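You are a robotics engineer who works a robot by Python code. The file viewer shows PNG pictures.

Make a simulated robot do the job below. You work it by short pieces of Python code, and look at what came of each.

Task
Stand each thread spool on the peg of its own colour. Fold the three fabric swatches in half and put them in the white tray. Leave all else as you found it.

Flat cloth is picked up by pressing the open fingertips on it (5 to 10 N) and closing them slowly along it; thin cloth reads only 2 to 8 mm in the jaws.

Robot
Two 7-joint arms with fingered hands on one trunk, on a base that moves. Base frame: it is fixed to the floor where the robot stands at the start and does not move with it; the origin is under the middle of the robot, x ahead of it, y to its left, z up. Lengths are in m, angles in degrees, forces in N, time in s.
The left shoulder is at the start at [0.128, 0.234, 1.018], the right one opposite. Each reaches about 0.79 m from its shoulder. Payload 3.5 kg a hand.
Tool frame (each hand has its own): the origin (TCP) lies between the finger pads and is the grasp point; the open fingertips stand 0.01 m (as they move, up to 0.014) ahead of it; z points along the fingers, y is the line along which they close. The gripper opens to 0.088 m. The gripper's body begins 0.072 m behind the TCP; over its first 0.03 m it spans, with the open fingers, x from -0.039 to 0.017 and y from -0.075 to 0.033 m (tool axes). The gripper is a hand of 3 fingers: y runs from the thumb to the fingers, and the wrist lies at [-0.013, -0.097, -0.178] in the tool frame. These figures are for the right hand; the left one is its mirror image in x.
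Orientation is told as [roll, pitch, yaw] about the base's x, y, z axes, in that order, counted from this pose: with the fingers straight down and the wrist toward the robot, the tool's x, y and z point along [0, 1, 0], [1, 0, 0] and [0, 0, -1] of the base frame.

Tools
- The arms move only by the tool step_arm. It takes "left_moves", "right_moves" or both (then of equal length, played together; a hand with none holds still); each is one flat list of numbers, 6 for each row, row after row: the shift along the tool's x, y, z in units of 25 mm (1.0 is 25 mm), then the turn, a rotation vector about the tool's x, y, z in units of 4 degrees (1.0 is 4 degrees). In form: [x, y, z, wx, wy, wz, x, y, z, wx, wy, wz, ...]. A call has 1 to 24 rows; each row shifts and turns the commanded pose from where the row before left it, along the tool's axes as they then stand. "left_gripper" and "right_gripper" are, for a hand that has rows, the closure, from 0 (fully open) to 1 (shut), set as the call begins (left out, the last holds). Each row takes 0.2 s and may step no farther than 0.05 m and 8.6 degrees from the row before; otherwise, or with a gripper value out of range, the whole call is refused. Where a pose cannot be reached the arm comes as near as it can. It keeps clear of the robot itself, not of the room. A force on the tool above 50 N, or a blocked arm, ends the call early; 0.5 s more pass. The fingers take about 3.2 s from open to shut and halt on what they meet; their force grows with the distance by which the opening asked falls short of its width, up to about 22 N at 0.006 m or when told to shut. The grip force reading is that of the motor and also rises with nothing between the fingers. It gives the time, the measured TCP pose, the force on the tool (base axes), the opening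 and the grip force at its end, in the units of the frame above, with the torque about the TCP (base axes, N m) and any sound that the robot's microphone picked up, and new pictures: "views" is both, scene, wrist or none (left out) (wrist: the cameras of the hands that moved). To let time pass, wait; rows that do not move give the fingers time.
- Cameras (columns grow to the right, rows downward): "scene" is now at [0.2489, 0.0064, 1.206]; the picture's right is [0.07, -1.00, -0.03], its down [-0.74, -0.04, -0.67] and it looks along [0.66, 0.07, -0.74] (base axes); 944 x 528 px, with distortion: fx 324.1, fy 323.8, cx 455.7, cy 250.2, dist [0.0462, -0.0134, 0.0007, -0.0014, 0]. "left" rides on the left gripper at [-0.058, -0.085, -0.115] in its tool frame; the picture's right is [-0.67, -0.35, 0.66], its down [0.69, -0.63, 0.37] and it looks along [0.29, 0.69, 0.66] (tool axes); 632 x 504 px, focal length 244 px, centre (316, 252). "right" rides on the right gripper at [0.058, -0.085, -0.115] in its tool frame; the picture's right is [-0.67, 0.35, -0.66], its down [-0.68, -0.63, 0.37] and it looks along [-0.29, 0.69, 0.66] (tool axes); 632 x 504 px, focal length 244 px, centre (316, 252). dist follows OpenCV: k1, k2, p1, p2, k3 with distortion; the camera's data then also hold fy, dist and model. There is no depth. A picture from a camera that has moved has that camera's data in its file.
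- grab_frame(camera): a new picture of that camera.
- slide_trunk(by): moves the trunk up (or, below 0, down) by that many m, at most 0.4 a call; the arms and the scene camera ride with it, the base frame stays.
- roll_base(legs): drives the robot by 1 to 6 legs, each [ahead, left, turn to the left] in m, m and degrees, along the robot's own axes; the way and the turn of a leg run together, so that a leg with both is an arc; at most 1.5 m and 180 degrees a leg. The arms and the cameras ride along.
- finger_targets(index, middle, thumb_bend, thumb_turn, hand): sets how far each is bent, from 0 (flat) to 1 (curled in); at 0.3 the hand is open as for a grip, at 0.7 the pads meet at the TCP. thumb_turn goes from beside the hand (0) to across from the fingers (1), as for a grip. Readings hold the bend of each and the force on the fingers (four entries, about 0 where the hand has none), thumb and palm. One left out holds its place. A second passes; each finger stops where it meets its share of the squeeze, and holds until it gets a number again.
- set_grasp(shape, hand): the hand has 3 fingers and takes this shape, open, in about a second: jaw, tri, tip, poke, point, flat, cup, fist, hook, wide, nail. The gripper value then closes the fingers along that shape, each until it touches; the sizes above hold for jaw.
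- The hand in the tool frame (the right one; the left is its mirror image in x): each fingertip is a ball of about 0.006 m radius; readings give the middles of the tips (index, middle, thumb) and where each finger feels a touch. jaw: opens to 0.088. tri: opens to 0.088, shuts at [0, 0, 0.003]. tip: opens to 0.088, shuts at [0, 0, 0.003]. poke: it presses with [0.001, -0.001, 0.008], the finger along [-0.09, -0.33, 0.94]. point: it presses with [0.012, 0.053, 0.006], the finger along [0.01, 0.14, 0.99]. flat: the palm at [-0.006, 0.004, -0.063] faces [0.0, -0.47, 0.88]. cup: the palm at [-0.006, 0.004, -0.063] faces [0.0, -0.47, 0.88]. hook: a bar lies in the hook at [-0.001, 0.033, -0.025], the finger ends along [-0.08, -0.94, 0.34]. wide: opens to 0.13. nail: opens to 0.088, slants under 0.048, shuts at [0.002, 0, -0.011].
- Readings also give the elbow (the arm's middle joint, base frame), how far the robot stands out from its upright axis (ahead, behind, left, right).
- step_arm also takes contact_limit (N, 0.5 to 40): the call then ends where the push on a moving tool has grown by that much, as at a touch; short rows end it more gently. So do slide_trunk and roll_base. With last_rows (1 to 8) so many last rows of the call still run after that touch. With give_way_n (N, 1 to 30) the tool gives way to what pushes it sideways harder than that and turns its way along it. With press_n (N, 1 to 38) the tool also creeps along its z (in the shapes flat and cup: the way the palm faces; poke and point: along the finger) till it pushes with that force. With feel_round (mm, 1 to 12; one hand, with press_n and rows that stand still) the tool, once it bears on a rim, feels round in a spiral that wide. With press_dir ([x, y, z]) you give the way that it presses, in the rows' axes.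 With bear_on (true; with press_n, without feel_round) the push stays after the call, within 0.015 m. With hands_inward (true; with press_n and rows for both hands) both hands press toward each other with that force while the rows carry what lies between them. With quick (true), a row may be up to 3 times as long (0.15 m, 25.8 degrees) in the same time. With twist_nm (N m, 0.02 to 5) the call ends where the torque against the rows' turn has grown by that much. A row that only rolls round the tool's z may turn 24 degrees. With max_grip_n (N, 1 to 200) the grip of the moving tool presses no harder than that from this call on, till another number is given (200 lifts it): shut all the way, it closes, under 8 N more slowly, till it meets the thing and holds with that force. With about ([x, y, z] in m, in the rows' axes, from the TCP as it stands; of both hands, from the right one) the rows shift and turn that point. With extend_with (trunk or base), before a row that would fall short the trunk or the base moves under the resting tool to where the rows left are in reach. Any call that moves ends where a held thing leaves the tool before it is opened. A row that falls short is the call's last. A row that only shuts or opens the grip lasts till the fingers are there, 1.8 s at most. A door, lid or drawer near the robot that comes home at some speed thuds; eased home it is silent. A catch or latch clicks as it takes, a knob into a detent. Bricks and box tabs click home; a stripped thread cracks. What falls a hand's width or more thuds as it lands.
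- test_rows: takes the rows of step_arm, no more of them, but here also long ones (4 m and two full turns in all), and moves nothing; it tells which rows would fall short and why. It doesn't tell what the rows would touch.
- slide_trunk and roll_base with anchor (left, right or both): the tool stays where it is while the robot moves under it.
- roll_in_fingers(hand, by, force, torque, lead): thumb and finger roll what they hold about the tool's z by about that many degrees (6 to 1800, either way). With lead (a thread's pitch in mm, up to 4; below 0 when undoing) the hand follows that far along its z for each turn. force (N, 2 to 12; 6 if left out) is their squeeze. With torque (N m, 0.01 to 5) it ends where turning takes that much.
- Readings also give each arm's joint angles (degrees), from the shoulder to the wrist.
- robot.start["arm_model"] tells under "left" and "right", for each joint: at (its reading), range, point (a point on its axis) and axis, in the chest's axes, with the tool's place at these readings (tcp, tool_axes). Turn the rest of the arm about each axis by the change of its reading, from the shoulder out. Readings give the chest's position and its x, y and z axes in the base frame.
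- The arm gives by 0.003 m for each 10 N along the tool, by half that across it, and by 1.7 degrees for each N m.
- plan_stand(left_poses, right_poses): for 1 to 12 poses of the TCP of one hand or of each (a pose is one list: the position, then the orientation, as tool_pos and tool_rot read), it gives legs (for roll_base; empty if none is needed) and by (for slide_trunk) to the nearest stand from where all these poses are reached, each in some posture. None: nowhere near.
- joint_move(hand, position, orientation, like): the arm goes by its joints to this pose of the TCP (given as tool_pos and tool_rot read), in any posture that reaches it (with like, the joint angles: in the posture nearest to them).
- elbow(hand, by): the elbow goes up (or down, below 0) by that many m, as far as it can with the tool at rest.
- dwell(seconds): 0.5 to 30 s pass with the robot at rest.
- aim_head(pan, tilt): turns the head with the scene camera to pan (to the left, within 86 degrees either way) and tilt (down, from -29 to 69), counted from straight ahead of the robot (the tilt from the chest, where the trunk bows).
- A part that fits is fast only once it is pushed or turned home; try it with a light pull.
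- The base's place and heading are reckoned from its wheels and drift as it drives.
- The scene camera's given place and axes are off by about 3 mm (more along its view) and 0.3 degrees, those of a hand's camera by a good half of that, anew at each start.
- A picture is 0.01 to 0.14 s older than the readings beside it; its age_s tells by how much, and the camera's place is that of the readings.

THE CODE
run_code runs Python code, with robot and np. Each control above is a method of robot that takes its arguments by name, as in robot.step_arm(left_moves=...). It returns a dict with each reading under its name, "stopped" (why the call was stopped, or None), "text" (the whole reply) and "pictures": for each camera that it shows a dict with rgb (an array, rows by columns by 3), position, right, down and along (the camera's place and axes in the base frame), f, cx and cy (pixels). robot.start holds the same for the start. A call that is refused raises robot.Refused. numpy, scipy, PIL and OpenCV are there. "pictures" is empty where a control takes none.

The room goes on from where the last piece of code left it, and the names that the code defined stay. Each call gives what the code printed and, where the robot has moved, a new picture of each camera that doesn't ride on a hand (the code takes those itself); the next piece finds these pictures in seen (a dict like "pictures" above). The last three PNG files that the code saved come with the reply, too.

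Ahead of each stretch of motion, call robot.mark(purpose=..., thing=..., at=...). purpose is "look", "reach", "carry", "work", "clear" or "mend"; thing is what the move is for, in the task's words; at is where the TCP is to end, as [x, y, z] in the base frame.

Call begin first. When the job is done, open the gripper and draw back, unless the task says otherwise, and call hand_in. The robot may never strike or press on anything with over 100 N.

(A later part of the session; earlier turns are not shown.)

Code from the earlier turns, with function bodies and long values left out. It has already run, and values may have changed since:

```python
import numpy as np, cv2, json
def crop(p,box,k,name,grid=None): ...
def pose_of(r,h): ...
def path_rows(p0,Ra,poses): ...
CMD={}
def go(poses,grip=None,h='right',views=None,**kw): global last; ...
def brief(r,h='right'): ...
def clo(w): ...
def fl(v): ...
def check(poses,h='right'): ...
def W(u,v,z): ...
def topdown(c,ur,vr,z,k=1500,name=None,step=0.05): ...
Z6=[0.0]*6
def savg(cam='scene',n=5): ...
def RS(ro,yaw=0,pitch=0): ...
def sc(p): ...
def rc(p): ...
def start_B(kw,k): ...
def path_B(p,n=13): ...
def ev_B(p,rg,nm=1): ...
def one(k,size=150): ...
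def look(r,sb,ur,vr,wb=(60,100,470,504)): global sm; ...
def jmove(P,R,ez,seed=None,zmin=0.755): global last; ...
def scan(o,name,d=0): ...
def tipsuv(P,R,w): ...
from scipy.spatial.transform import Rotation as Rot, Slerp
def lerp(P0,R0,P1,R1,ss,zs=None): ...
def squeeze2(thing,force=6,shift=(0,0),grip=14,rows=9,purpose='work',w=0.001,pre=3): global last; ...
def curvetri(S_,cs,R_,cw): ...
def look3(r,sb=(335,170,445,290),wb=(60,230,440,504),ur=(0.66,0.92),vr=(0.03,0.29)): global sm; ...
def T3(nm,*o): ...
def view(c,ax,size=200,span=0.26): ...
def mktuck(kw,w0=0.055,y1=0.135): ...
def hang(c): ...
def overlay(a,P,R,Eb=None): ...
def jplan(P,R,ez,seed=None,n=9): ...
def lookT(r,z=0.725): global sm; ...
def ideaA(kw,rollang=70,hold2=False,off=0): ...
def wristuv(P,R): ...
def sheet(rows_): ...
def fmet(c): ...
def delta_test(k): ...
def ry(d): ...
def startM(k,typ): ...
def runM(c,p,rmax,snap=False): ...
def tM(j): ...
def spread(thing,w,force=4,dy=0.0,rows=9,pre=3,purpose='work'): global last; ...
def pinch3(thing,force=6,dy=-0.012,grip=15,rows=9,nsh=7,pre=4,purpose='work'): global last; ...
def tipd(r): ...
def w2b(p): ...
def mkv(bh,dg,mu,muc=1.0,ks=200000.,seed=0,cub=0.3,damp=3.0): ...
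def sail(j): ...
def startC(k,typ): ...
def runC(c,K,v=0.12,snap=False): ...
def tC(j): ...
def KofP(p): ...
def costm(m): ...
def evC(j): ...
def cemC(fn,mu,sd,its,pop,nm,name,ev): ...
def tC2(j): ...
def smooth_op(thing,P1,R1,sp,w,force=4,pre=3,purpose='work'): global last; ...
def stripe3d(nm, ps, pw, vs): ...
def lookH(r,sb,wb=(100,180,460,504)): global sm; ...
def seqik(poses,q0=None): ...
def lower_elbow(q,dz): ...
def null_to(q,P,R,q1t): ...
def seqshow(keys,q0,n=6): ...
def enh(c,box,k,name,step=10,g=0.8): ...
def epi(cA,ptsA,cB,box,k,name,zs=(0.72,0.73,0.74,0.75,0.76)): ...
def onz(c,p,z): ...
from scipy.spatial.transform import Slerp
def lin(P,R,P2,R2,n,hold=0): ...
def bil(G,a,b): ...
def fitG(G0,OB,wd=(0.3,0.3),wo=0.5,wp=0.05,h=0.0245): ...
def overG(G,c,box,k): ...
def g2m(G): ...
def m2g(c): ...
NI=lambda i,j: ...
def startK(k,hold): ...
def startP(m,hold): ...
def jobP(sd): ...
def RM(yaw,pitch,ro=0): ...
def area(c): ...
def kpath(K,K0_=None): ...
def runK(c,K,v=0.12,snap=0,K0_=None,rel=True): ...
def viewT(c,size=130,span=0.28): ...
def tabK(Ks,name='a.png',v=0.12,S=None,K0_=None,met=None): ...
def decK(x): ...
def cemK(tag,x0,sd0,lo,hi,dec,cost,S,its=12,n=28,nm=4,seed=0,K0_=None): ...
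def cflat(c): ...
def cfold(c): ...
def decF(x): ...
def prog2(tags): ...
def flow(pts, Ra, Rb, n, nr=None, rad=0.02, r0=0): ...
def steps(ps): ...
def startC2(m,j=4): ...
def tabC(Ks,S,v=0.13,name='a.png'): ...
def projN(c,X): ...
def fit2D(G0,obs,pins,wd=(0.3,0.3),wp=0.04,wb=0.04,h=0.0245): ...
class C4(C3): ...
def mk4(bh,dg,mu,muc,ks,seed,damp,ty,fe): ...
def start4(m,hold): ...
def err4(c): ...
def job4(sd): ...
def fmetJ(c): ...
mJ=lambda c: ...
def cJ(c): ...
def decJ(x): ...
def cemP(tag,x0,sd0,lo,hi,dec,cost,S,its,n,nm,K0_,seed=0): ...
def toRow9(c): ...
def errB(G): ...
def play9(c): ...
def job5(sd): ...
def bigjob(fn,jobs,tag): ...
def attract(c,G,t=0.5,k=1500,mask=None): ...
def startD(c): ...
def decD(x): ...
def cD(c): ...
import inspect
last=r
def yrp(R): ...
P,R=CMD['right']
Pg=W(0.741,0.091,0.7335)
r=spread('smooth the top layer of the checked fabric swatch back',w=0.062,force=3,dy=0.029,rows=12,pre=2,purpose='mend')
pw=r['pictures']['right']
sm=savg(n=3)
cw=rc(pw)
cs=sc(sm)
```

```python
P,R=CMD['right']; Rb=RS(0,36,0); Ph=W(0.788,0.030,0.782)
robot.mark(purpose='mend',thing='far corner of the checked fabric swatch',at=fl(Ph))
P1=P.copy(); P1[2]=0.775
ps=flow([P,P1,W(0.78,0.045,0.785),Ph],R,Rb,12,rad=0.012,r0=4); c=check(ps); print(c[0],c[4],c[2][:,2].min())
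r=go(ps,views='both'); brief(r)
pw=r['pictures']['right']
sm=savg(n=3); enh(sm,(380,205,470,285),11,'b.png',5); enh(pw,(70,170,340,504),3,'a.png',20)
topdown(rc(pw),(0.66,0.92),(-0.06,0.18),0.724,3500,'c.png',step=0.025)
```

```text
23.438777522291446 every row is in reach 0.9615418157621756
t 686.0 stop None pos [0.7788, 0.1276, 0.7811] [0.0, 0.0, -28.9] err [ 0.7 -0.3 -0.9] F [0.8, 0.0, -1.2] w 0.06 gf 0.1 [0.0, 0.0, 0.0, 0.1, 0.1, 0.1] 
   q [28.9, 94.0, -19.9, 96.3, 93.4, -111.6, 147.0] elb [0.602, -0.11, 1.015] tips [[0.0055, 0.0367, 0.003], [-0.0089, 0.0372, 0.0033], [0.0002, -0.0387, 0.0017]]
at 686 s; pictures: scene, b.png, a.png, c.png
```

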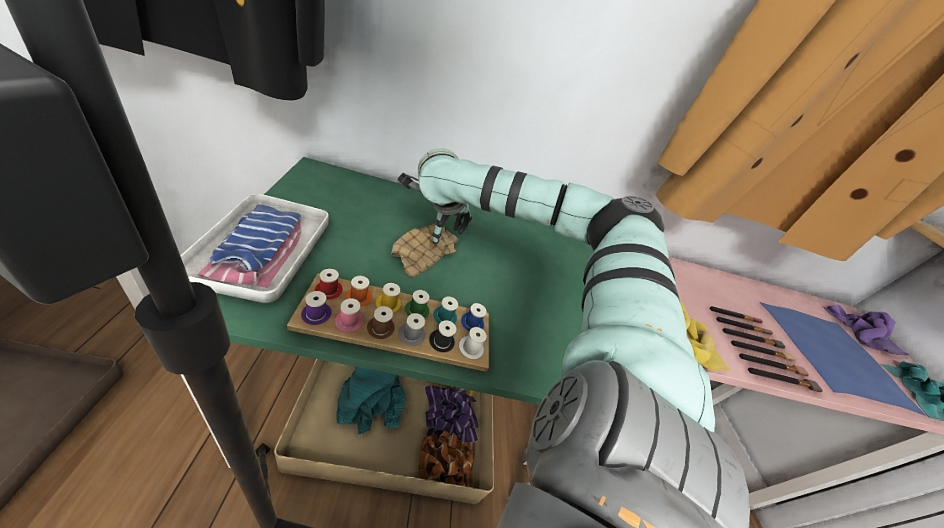

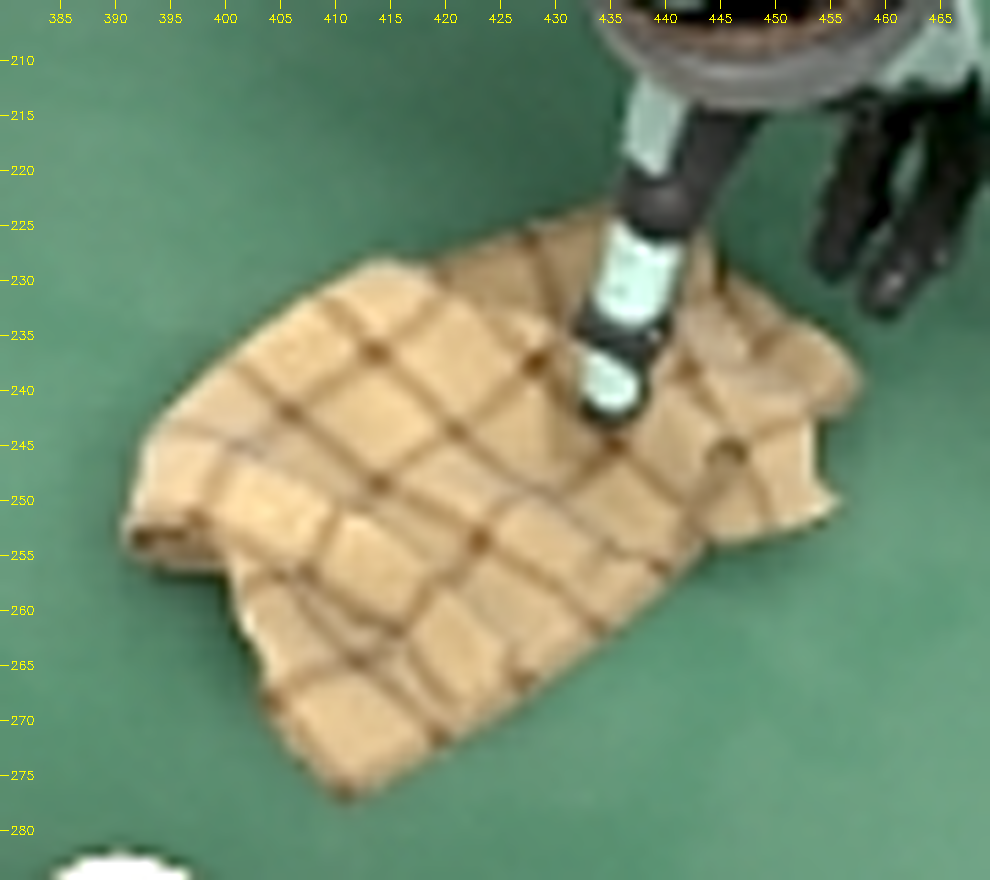

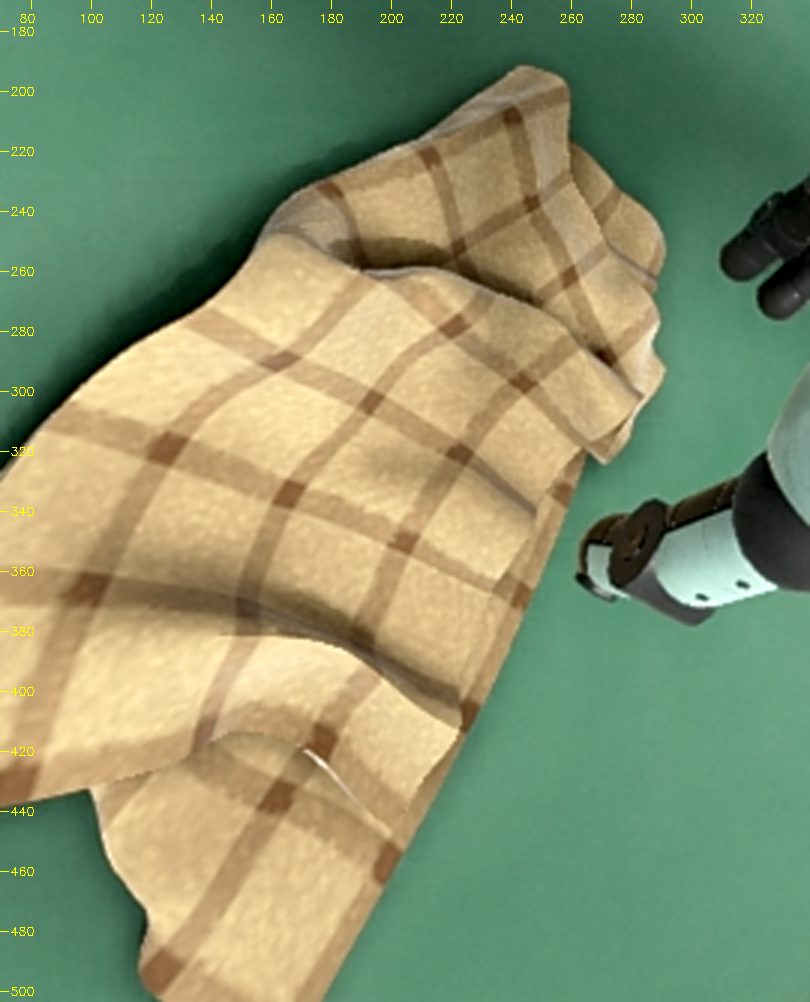

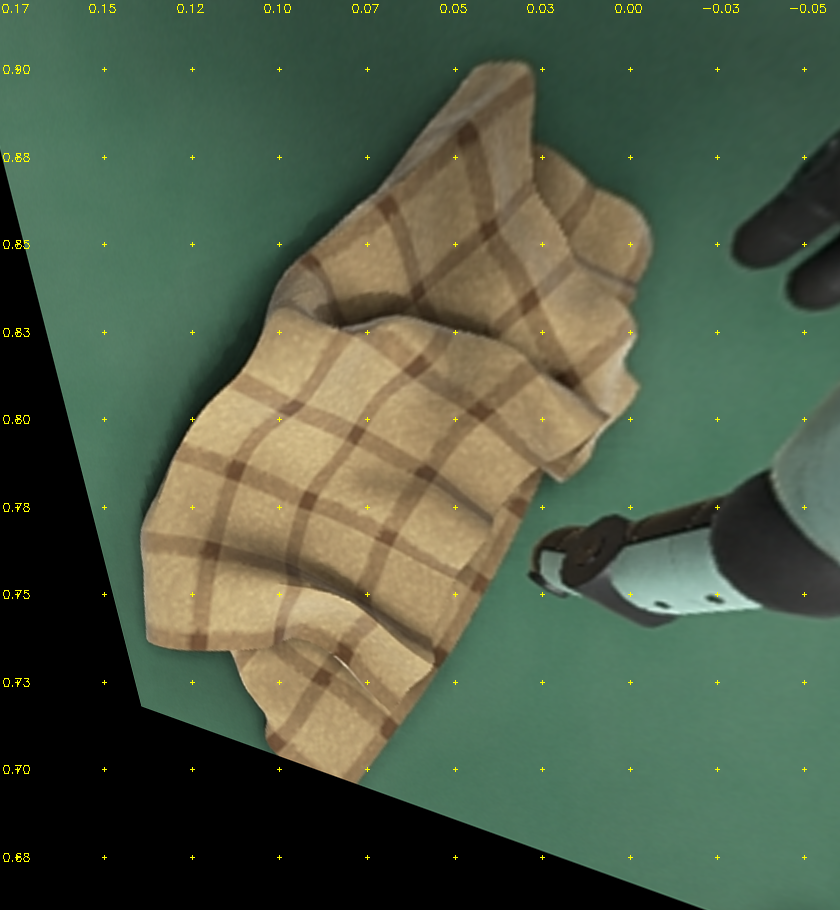

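```python
cw=rc(pw); cs=sc(sm)
T3('r7c2',(cw,(259,262)),(cs,(441.7,238.2)))
T3('r7c1',(cw,(270,288)),(cs,(446.7,245.5)))
T3('r4c1',(cw,(243.5,297)),(cs,(435.5,244.5)))
T3('r4c2',(cw,(220,278)),(cs,(428,237.3)))
T3('r3c2',(cw,(194,304)),(cs,(421,243.5)))
T3('r2c1',(cw,(204,350)),(cs,(423,253.5)))
T3('r2c2',(cw,(166,334)),(cs,(414,248.5)))
T3('r3c3',(cw,(164,290)),(cs,(413.6,236.5)))
T3('r0c1',(cw,(177,416)),(cs,(416,262)))
T3('r0c2',(cw,(138,412)),(cs,(407.5,256.5)))
T3('bottom r1c1',(cw,(162,435)),(cs,(412,264.7)))
T3('bottom r0c1',(cw,(123,494)),(cs,(404.3,268)))
T3('top far corner',(cw,(291,293)),(cs,(456,250)))
T3('far edge c1',(cw,(289,277)),(cs,(453.5,243)))
T3('pleat tip',(cw,(284,302)),(cs,(446,245)))
```

```text
r7c2 [0.8297 0.0345 0.7308] [1.7 0.6]
r7c1 [0.8114 0.0203 0.7259] [0.4 0.1]
r4c1 [0.8007 0.0467 0.7299] [0.9 0.2]
r4c2 [0.8103 0.0677 0.7377] [1.3 0.3]
r3c2 [0.7946 0.0798 0.727 ] [1.6 0.4]
r2c1 [0.7667 0.0701 0.7229] [1.2 0.3]
r2c2 [0.7773 0.0925 0.7217] [1.7 0.4]
r3c3 [0.7992 0.1    0.7381] [2.5 0.5]
r0c1 [0.7336 0.0814 0.7226] [0.2 0. ]
r0c2 [0.7396 0.1015 0.7272] [1.9 0.3]
bottom r1c1 [0.7259 0.0877 0.7195] [1.4 0.3]
bottom r0c1 [0.7073 0.1016 0.7225] [1.6 0.2]
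top far corner [ 0.8103 -0.0046  0.7207] [0. 0.]
far edge c1 [0.8207 0.0052 0.7318] [0.4 0.1]
pleat tip [0.7942 0.0224 0.7433] [3.1 1. ]
at 686 s; pictures: none, as the robot has not moved
```

```python
def drag(thing,uv1,R1,w,force=3,n=5,hold=2,pre=3,purpose='mend'):
    global last
    P,R=CMD['right']; P1=W(uv1[0],uv1[1],P[2]); robot.mark(purpose=purpose,thing=thing,at=fl(P1))
    r=robot.step_arm(right_moves=Z6*pre,press_n=force); last=r; print('pressed',r['right_tool_pos'][2],r['right_contact_force'])
    sl=Slerp([0,1],Rot.from_matrix([R,R1]))
    ps=[(P+(P1-P)*a,sl(a).as_matrix()) for a in np.arange(1,n+1)/n]; ps+=[ps[-1]]*hold
    kw={} if w is None else {'right_gripper':clo(w)}
    r=robot.step_arm(right_moves=path_rows(P,R,ps),press_n=force,views='both',**kw); last=r
    CMD['right']=(pose_of(r,'right')[0]-[0,0,0.003*force/7],R1); brief(r); return r
P,R=CMD['right']; Ra=RS(0,44,0); Pg=W(0.813,0.0445,0.7335)
print(tipsuv(Pg,Ra,0.042)); print(tipsuv(W(0.823,0.0535,0.7335),RS(0,20,0),0.069))
ps=flow([P,W(0.813,0.0445,0.768),Pg],R,Ra,10,nr=6,rad=0.015); c=check(ps); print(c[0],c[4],c[2][:,2].min())
robot.mark(purpose='mend',thing='far corner of the checked fabric swatch',at=fl(Pg))
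r=go(ps,grip=clo(0.042),views='wrist'); brief(r)
crop(r['pictures']['right'],(100,160,420,504),2.7,'b.png',20)
r=drag('pull the far corner of the checked fabric swatch out',(0.823,0.0535),RS(0,20,0),0.069,force=3.5)
pw=r['pictures']['right']
crop(pw,(100,160,420,504),2.7,'a.png',20)
topdown(rc(pw),(0.66,0.92),(-0.06,0.18),0.724,3500,'c.png',step=0.025)
```

```text
[array([0.8355, 0.0297, 0.7305]), array([0.8262, 0.0193, 0.7305]), array([0.7936, 0.0633, 0.7315])]
[array([0.8623, 0.0445, 0.7305]), array([0.858 , 0.0312, 0.7305]), array([0.7849, 0.0674, 0.7315])]
20.787767661733028 every row is in reach 0.956823038729794
t 688.3 stop None pos [0.8016, 0.1452, 0.7324] [-0.1, -0.1, -36.6] err [ 0.5 -0.2 -1.1] F [0.6, -0.4, -0.3] w 0.041 gf 0.1 [0.0, 0.0, 0.1, 0.0, 0.1, 0.0] 
   q [39.0, 81.3, -26.4, 82.8, 87.1, -116.8, 150.0] elb [0.605, -0.073, 0.958] tips [[0.0048, 0.0271, 0.004], [-0.0089, 0.026, 0.0048], [-0.0004, -0.0267, 0.0019]]
pressed 0.7314 [0.1, -0.7, 3.3]
t 690.9 stop None pos [0.8112, 0.1551, 0.7307] [-0.1, -0.3, -12.6] err [0.  0.  1.5] F [2.4, -0.3, 2.4] w 0.035 gf 1.6 [0.1, 0.0, 0.0, 0.1, 0.0, 0.0] 
   q [30.5, 85.1, -22.0, 87.2, 75.1, -93.8, 121.9] elb [0.603, -0.099, 0.97] tips [[0.0054, 0.0222, 0.003], [-0.0092, 0.0268, 0.0028], [0.0009, -0.0189, 0.0011]]
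at 691 s; pictures: scene, b.png, a.png, c.png
```

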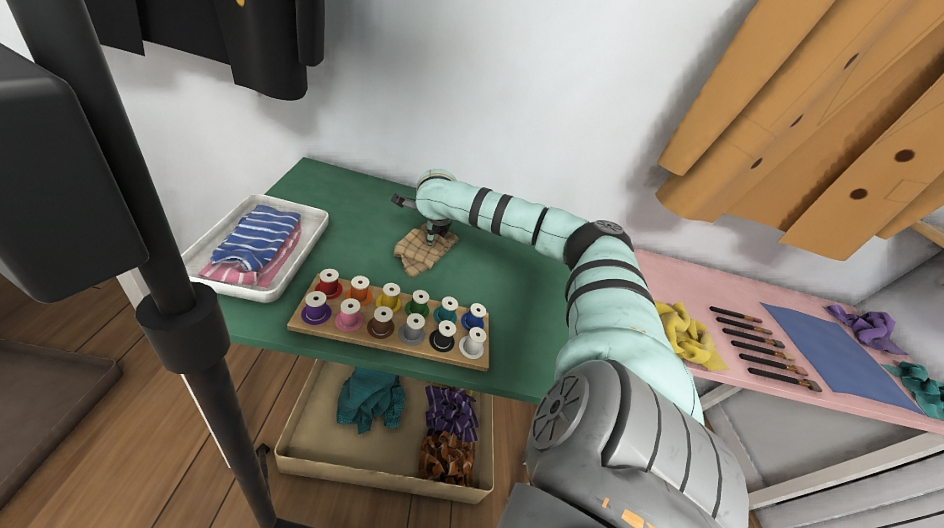

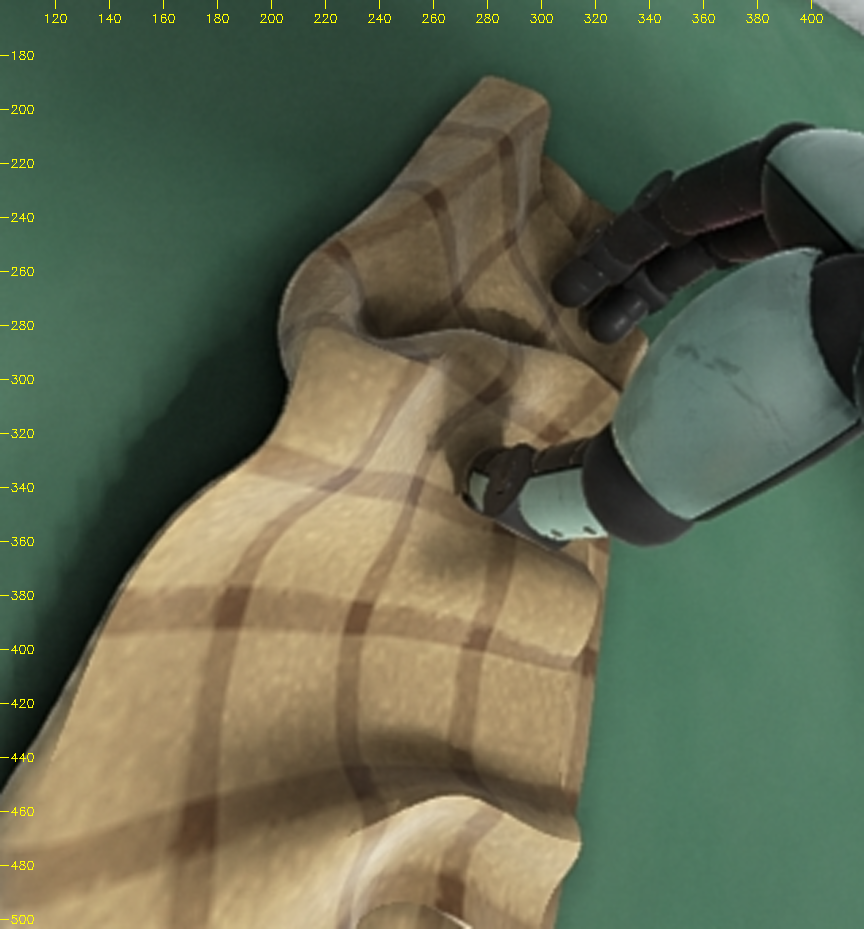

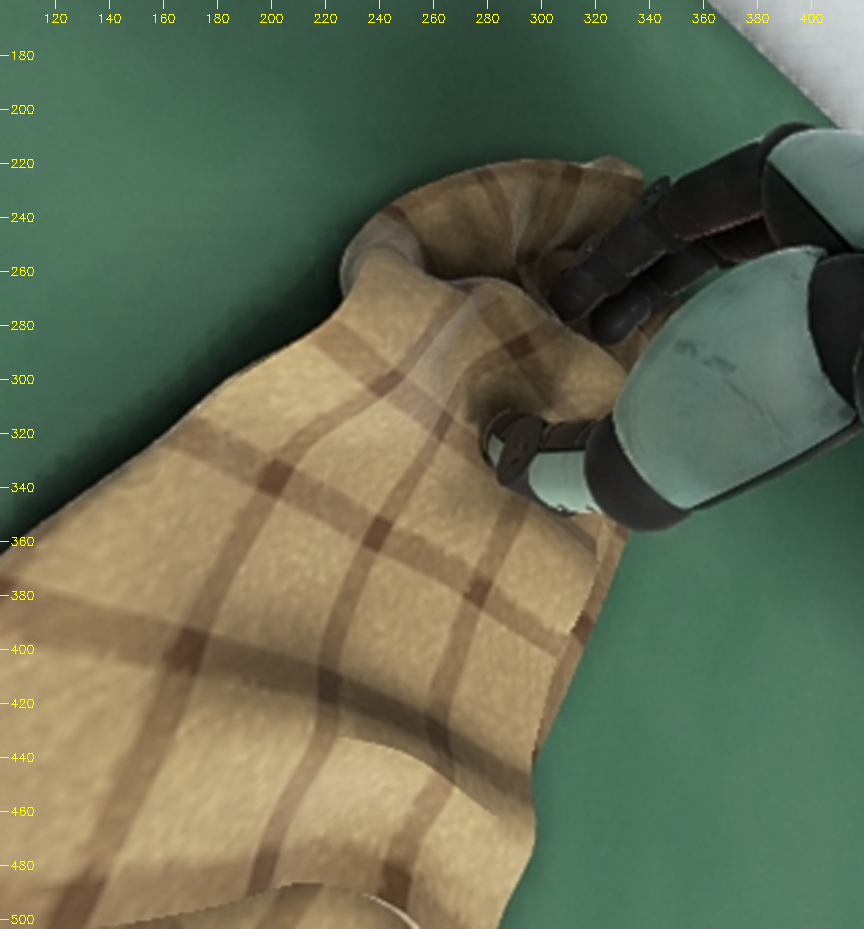

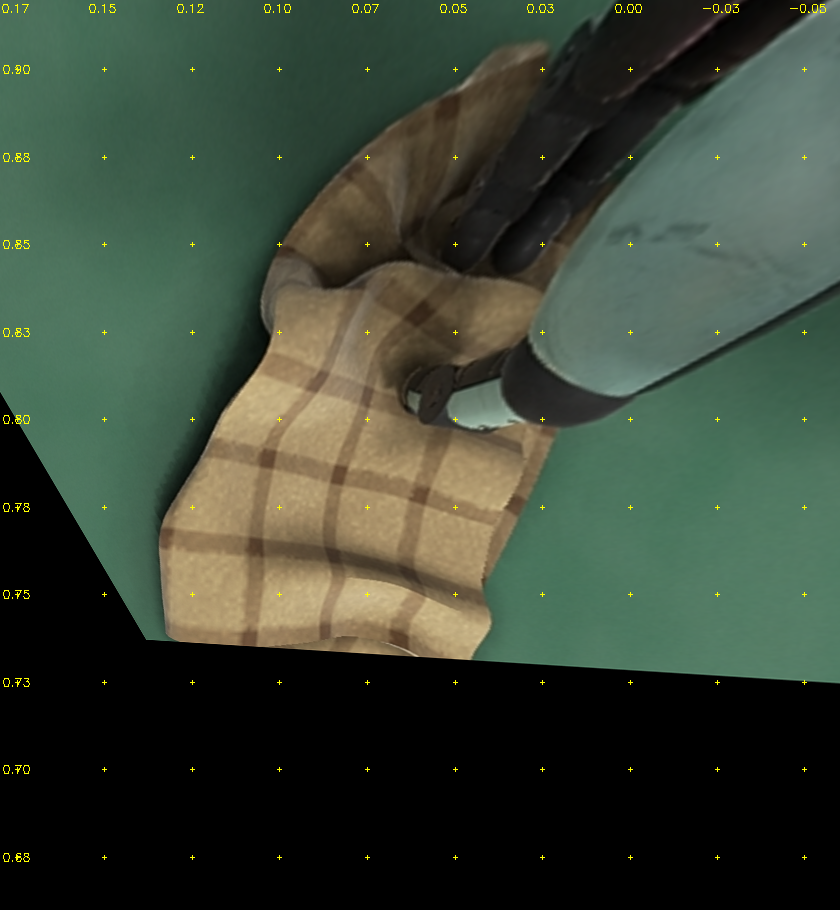

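```python
print(r['text']); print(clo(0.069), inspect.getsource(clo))
sm=savg(n=3); enh(sm,(380,205,470,285),11,'b.png',5)
```

```text
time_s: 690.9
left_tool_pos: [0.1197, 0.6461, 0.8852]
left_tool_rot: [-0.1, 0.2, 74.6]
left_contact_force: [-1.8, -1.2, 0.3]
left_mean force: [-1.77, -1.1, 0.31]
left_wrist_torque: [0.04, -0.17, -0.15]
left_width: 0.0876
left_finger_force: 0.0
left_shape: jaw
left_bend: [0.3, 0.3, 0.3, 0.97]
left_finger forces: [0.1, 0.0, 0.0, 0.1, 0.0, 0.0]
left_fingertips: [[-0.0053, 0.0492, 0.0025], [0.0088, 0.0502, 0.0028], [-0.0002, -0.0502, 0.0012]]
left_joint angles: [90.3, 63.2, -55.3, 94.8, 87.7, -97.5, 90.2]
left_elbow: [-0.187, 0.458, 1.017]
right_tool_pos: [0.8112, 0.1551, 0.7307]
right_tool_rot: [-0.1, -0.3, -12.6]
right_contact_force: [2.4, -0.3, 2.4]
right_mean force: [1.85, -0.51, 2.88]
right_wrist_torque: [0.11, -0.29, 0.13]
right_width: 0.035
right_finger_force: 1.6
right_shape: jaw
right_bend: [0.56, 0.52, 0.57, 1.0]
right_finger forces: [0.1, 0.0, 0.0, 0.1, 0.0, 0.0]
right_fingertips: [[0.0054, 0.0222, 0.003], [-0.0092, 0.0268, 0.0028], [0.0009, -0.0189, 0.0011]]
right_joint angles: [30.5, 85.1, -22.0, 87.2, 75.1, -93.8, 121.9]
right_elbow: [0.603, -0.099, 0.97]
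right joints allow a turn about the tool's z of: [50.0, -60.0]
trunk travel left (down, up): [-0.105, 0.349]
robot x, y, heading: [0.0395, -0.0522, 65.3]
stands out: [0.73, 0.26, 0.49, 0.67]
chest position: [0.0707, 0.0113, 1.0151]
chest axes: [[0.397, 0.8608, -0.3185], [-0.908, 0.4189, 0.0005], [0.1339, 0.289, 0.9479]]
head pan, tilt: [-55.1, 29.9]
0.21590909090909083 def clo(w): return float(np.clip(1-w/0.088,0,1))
at 691 s; pictures: b.png
```

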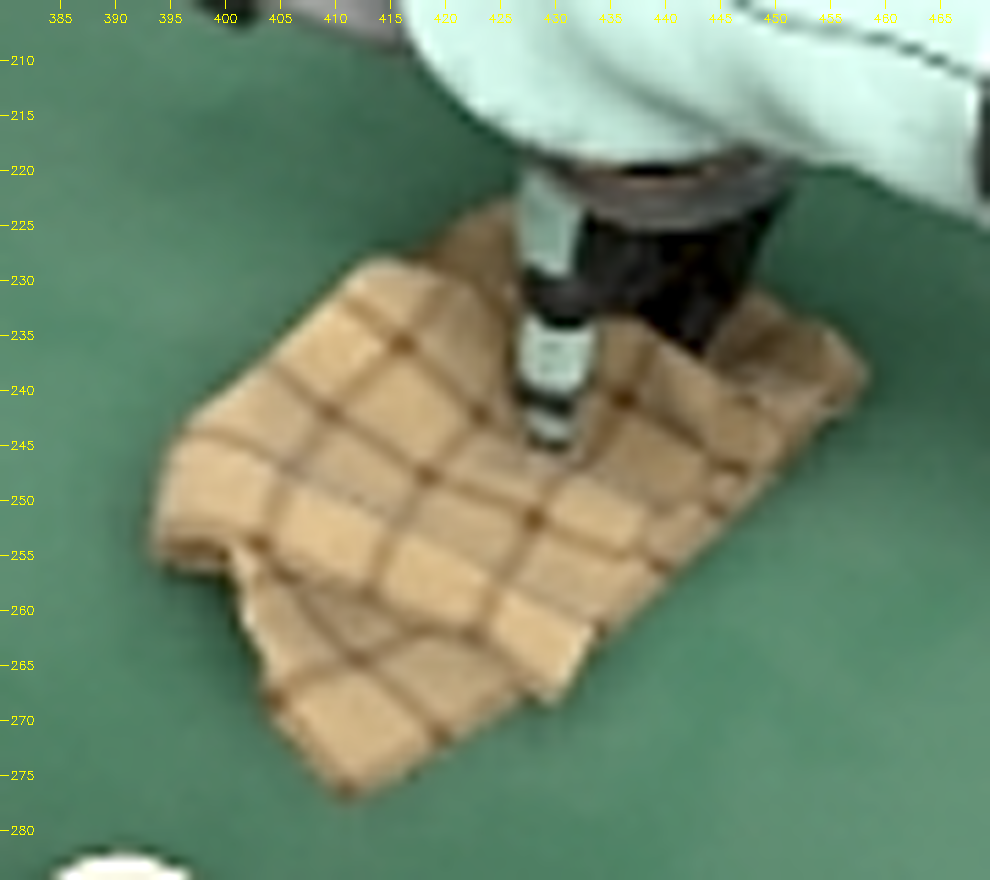

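```python
r=spread('pull the pleat of the checked fabric swatch out',w=0.078,force=3,dy=-0.007,rows=9,pre=1,purpose='mend')
pw=r['pictures']['right']
crop(pw,(60,160,420,504),2.7,'a.png',20)
sm=savg(n=3); enh(sm,(380,205,470,285),11,'b.png',5)
topdown(rc(pw),(0.66,0.92),(-0.06,0.18),0.724,3500,'c.png',step=0.025)
```

```text
pressed at z 0.7313 [1.6, 0.3, 2.9]
t 694.6 stop None pos [0.8037, 0.157, 0.7313] [-0.1, -0.1, -12.7] err [0.  0.  1.3] F [-0.1, -0.7, 2.7] w 0.0691 gf 0.8 [0.0, 0.1, 0.0, 0.0, 0.1, 0.0] 
   q [30.3, 85.5, -22.0, 88.9, 75.8, -95.0, 123.7] elb [0.603, -0.099, 0.971] tips [[0.0051, 0.0372, 0.004], [-0.0085, 0.0413, 0.0032], [0.0001, -0.0355, 0.0031]]
at 695 s; pictures: scene, a.png, b.png, c.png
```

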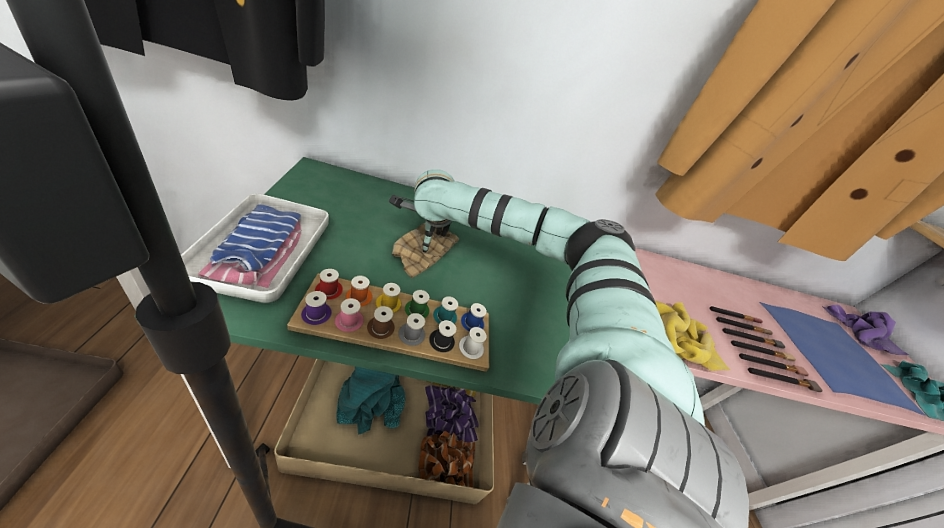

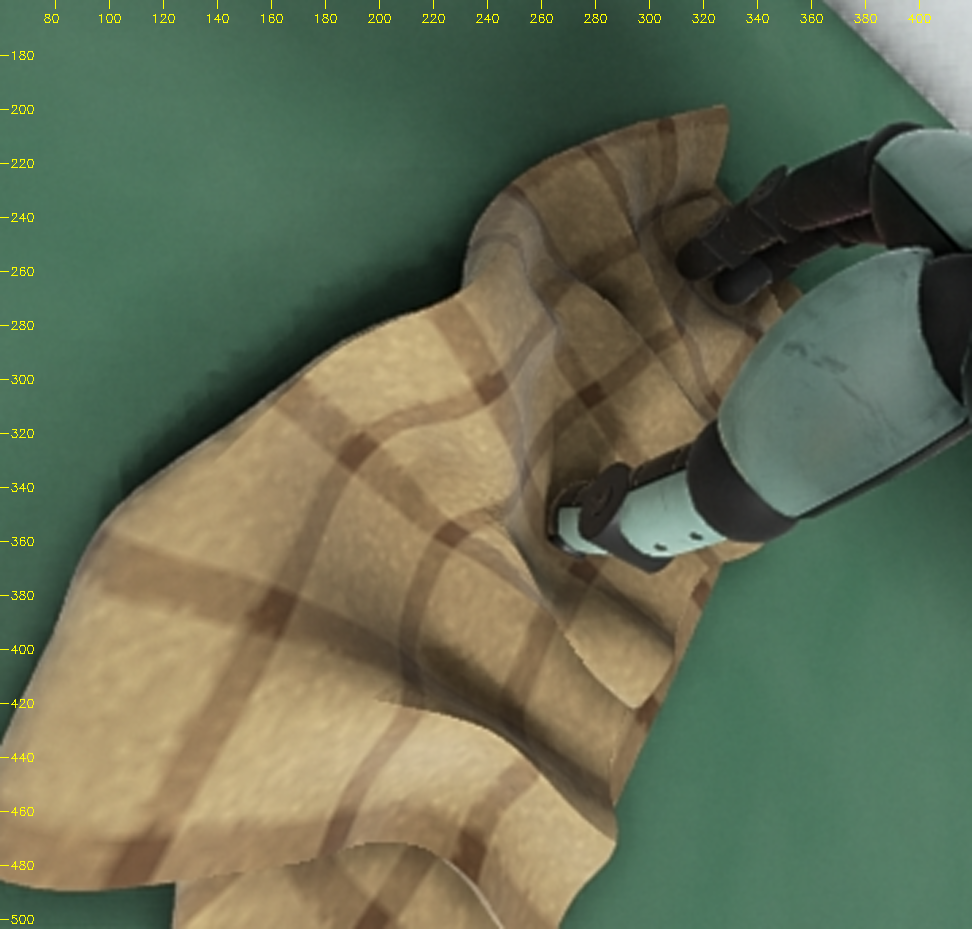

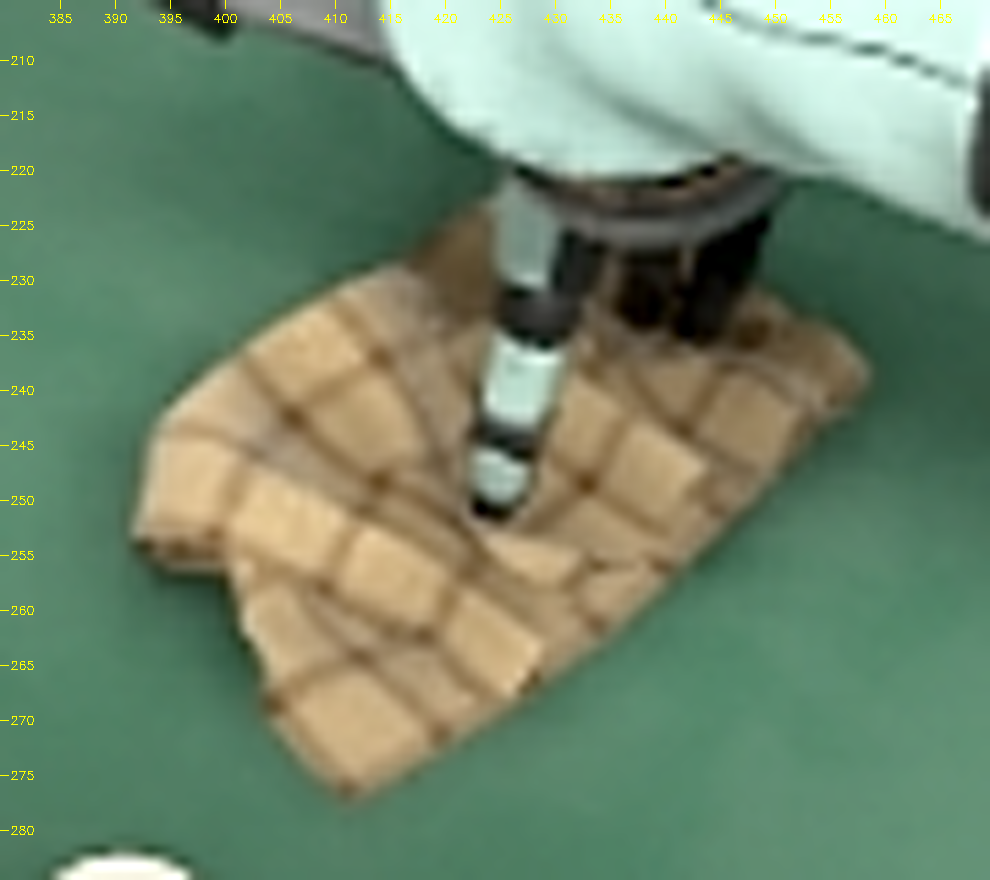

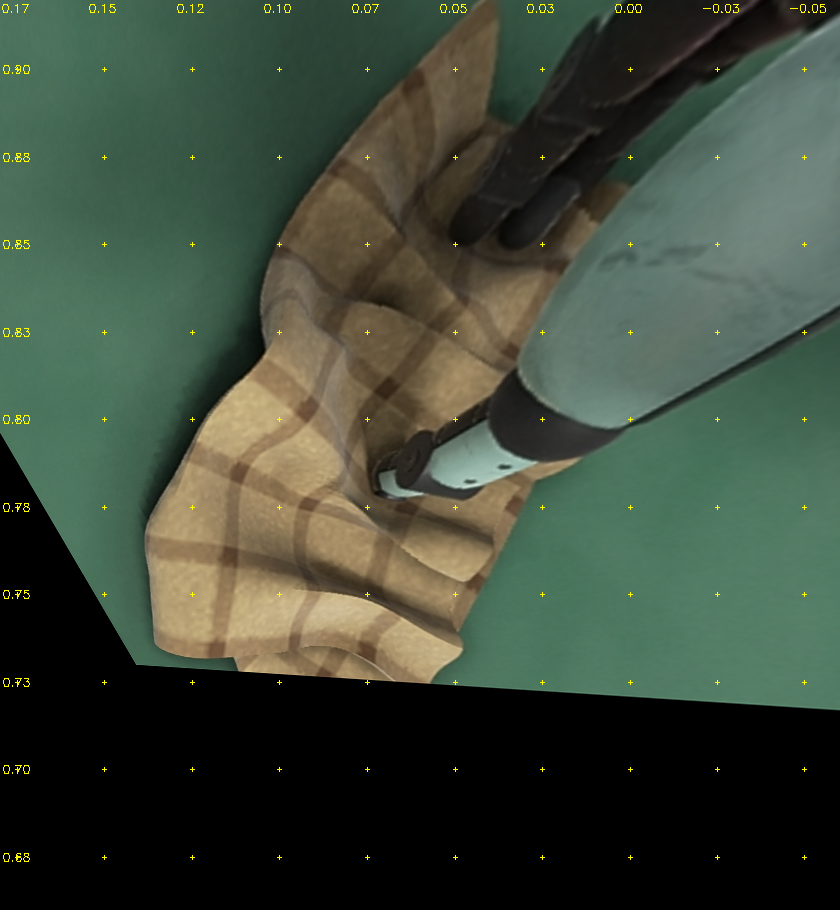

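```python
P,R=CMD['right']; Rb=RS(0,27,0); Ph=W(0.7735,0.058,0.768)
robot.mark(purpose='mend',thing='near corner of the checked fabric swatch',at=fl(Ph))
P1=P.copy(); P1[2]=0.768
ps=flow([P,P1,Ph+[0,0,0.003],Ph],R,Rb,12,rad=0.01,r0=4); c=check(ps); print(c[0],c[4],c[2][:,2].min())
r=go(ps[:4]); r=go(ps[4:],grip=clo(0.054),views='both'); brief(r)
pw=r['pictures']['right']
sm=savg(n=3); enh(sm,(380,205,470,285),11,'b.png',5); enh(pw,(90,160,360,504),2.9,'a.png',20)
topdown(rc(pw),(0.66,0.92),(-0.06,0.18),0.724,3500,'c.png',step=0.025)
```

```text
29.91256093674761 every row is in reach 0.9718728714191874
t 698.2 stop None pos [0.7603, 0.1535, 0.768] [-0.1, -0.2, -19.8] err [ 0.  -0.4  0. ] F [0.8, 0.0, -1.1] w 0.0542 gf 0.0 [0.0, 0.0, 0.1, 0.1, 0.0, 0.0] 
   q [31.1, 91.8, -22.4, 100.1, 88.0, -108.4, 142.4] elb [0.604, -0.105, 1.004] tips [[0.0056, 0.0325, 0.0043], [-0.009, 0.0336, 0.0036], [-0.0004, -0.0328, 0.0027]]
at 698 s; pictures: scene, b.png, a.png, c.png
```

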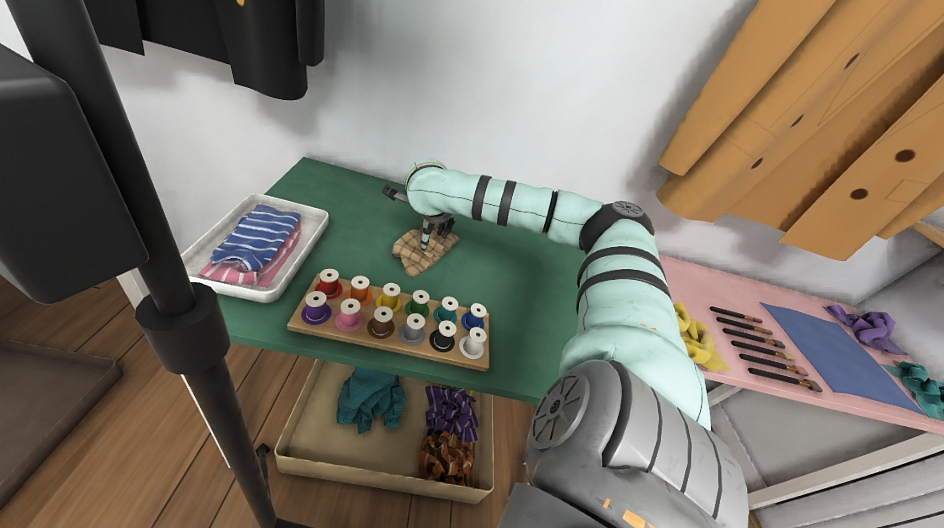

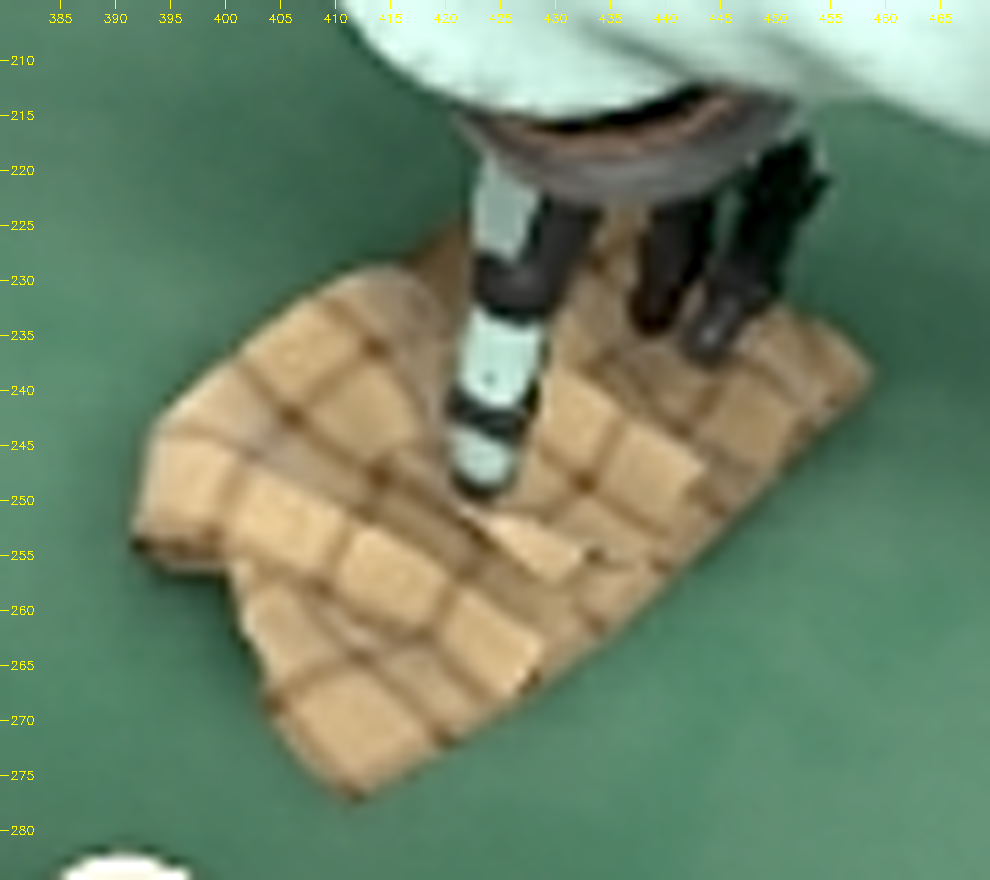

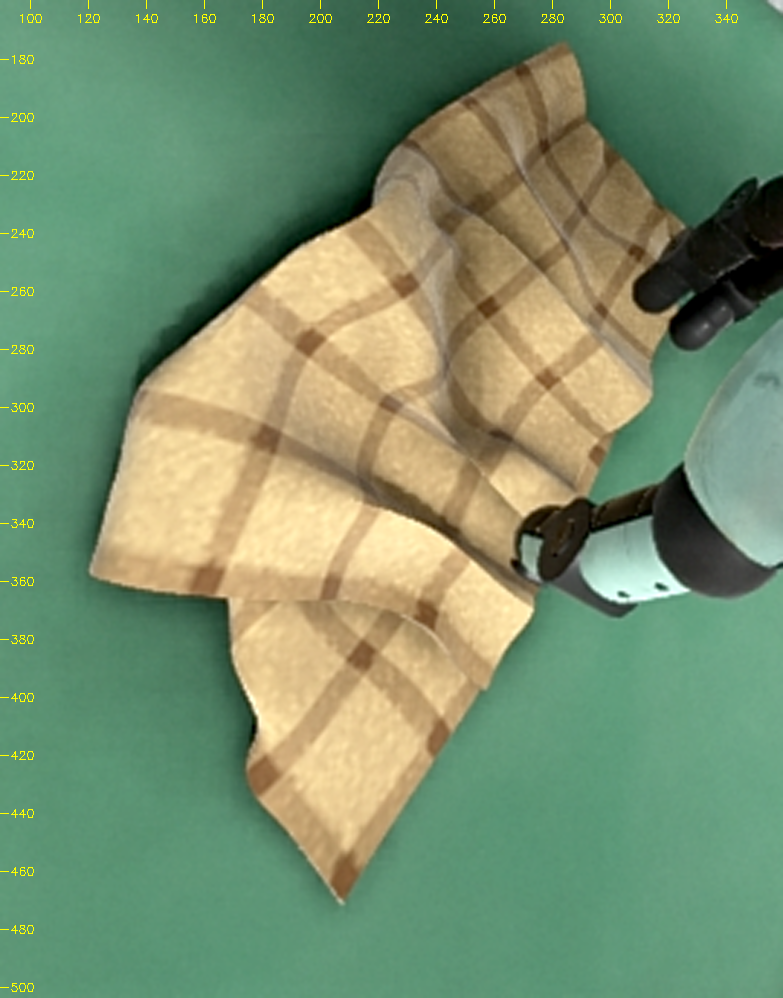

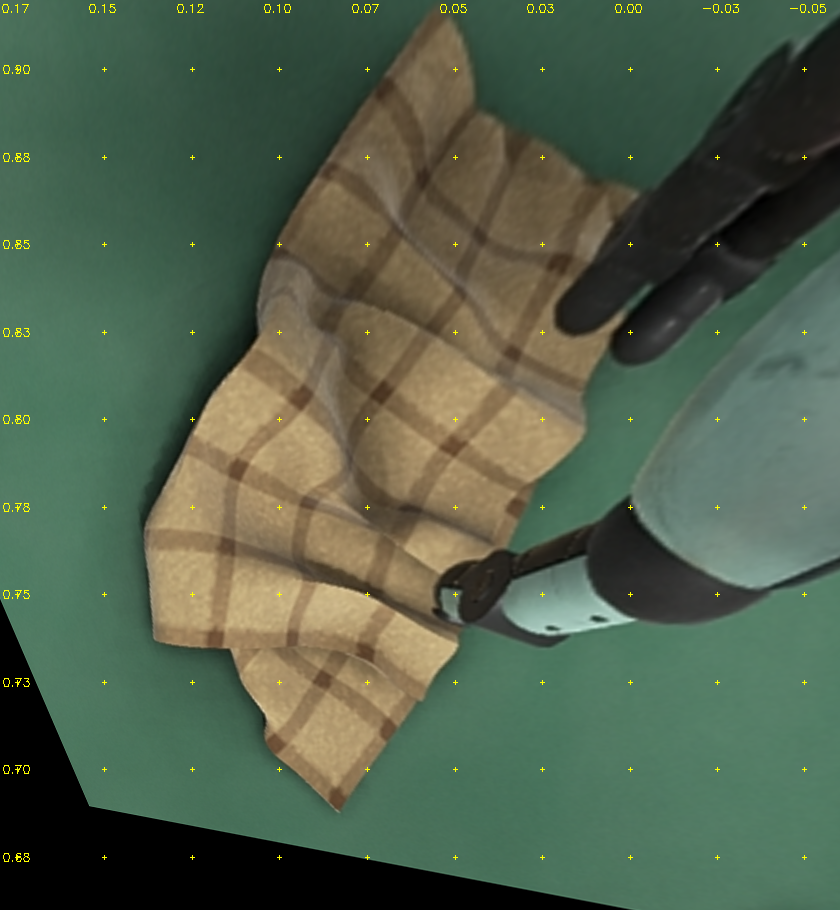

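```python
P,R=CMD['right']; Ra=RS(0,33,0); Pg=W(0.7695,0.0585,0.7335)
print(tipsuv(Pg,Ra,0.054))
robot.mark(purpose='mend',thing='near corner of the checked fabric swatch',at=fl(Pg))
r=go(flow([P,W(0.7695,0.0585,0.758),Pg],R,Ra,7,nr=4,rad=0.006),views='wrist'); brief(r)
crop(r['pictures']['right'],(100,160,420,504),2.7,'b.png',20)
r=spread('draw the top near edge of the checked fabric swatch forward',w=0.086,force=3,dy=-0.015,rows=8,pre=2,purpose='mend')
pw=r['pictures']['right']
crop(pw,(100,160,420,504),2.7,'a.png',20)
topdown(rc(pw),(0.66,0.92),(-0.06,0.18),0.724,3500,'c.png',step=0.025)
```

```text
[array([0.7995, 0.045 , 0.7305]), array([0.7923, 0.033 , 0.7305]), array([0.7418, 0.0765, 0.7315])]
t 700.0 stop None pos [0.7557, 0.1534, 0.7339] [0.0, -0.3, -25.7] err [-0.5 -0.5  0.4] F [0.4, 0.5, -1.8] w 0.0542 gf 0.0 [0.0, 0.1, 0.0, 0.0, 0.0, 0.0] 
   q [33.4, 86.5, -26.4, 97.7, 86.4, -112.5, 150.3] elb [0.604, -0.094, 0.977] tips [[0.0056, 0.0325, 0.0043], [-0.009, 0.0336, 0.0036], [-0.0004, -0.0328, 0.0027]]
pressed at z 0.7315 [-0.3, 0.7, 2.2]
t 703.0 stop None pos [0.7433, 0.16, 0.7302] [-0.1, -0.7, -25.7] err [0.  0.  1.3] F [3.2, -0.7, 3.9] w 0.0794 gf 0.1 [0.1, 0.0, 0.0, 0.0, 0.0, 0.0] 
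   q [34.9, 85.2, -27.9, 99.3, 86.8, -115.4, 153.8] elb [0.605, -0.089, 0.971] tips [[0.0046, 0.0484, 0.0036], [-0.0094, 0.0496, 0.0022], [-0.0002, -0.05, 0.0009]]
at 703 s; pictures: scene, b.png, a.png, c.png
```

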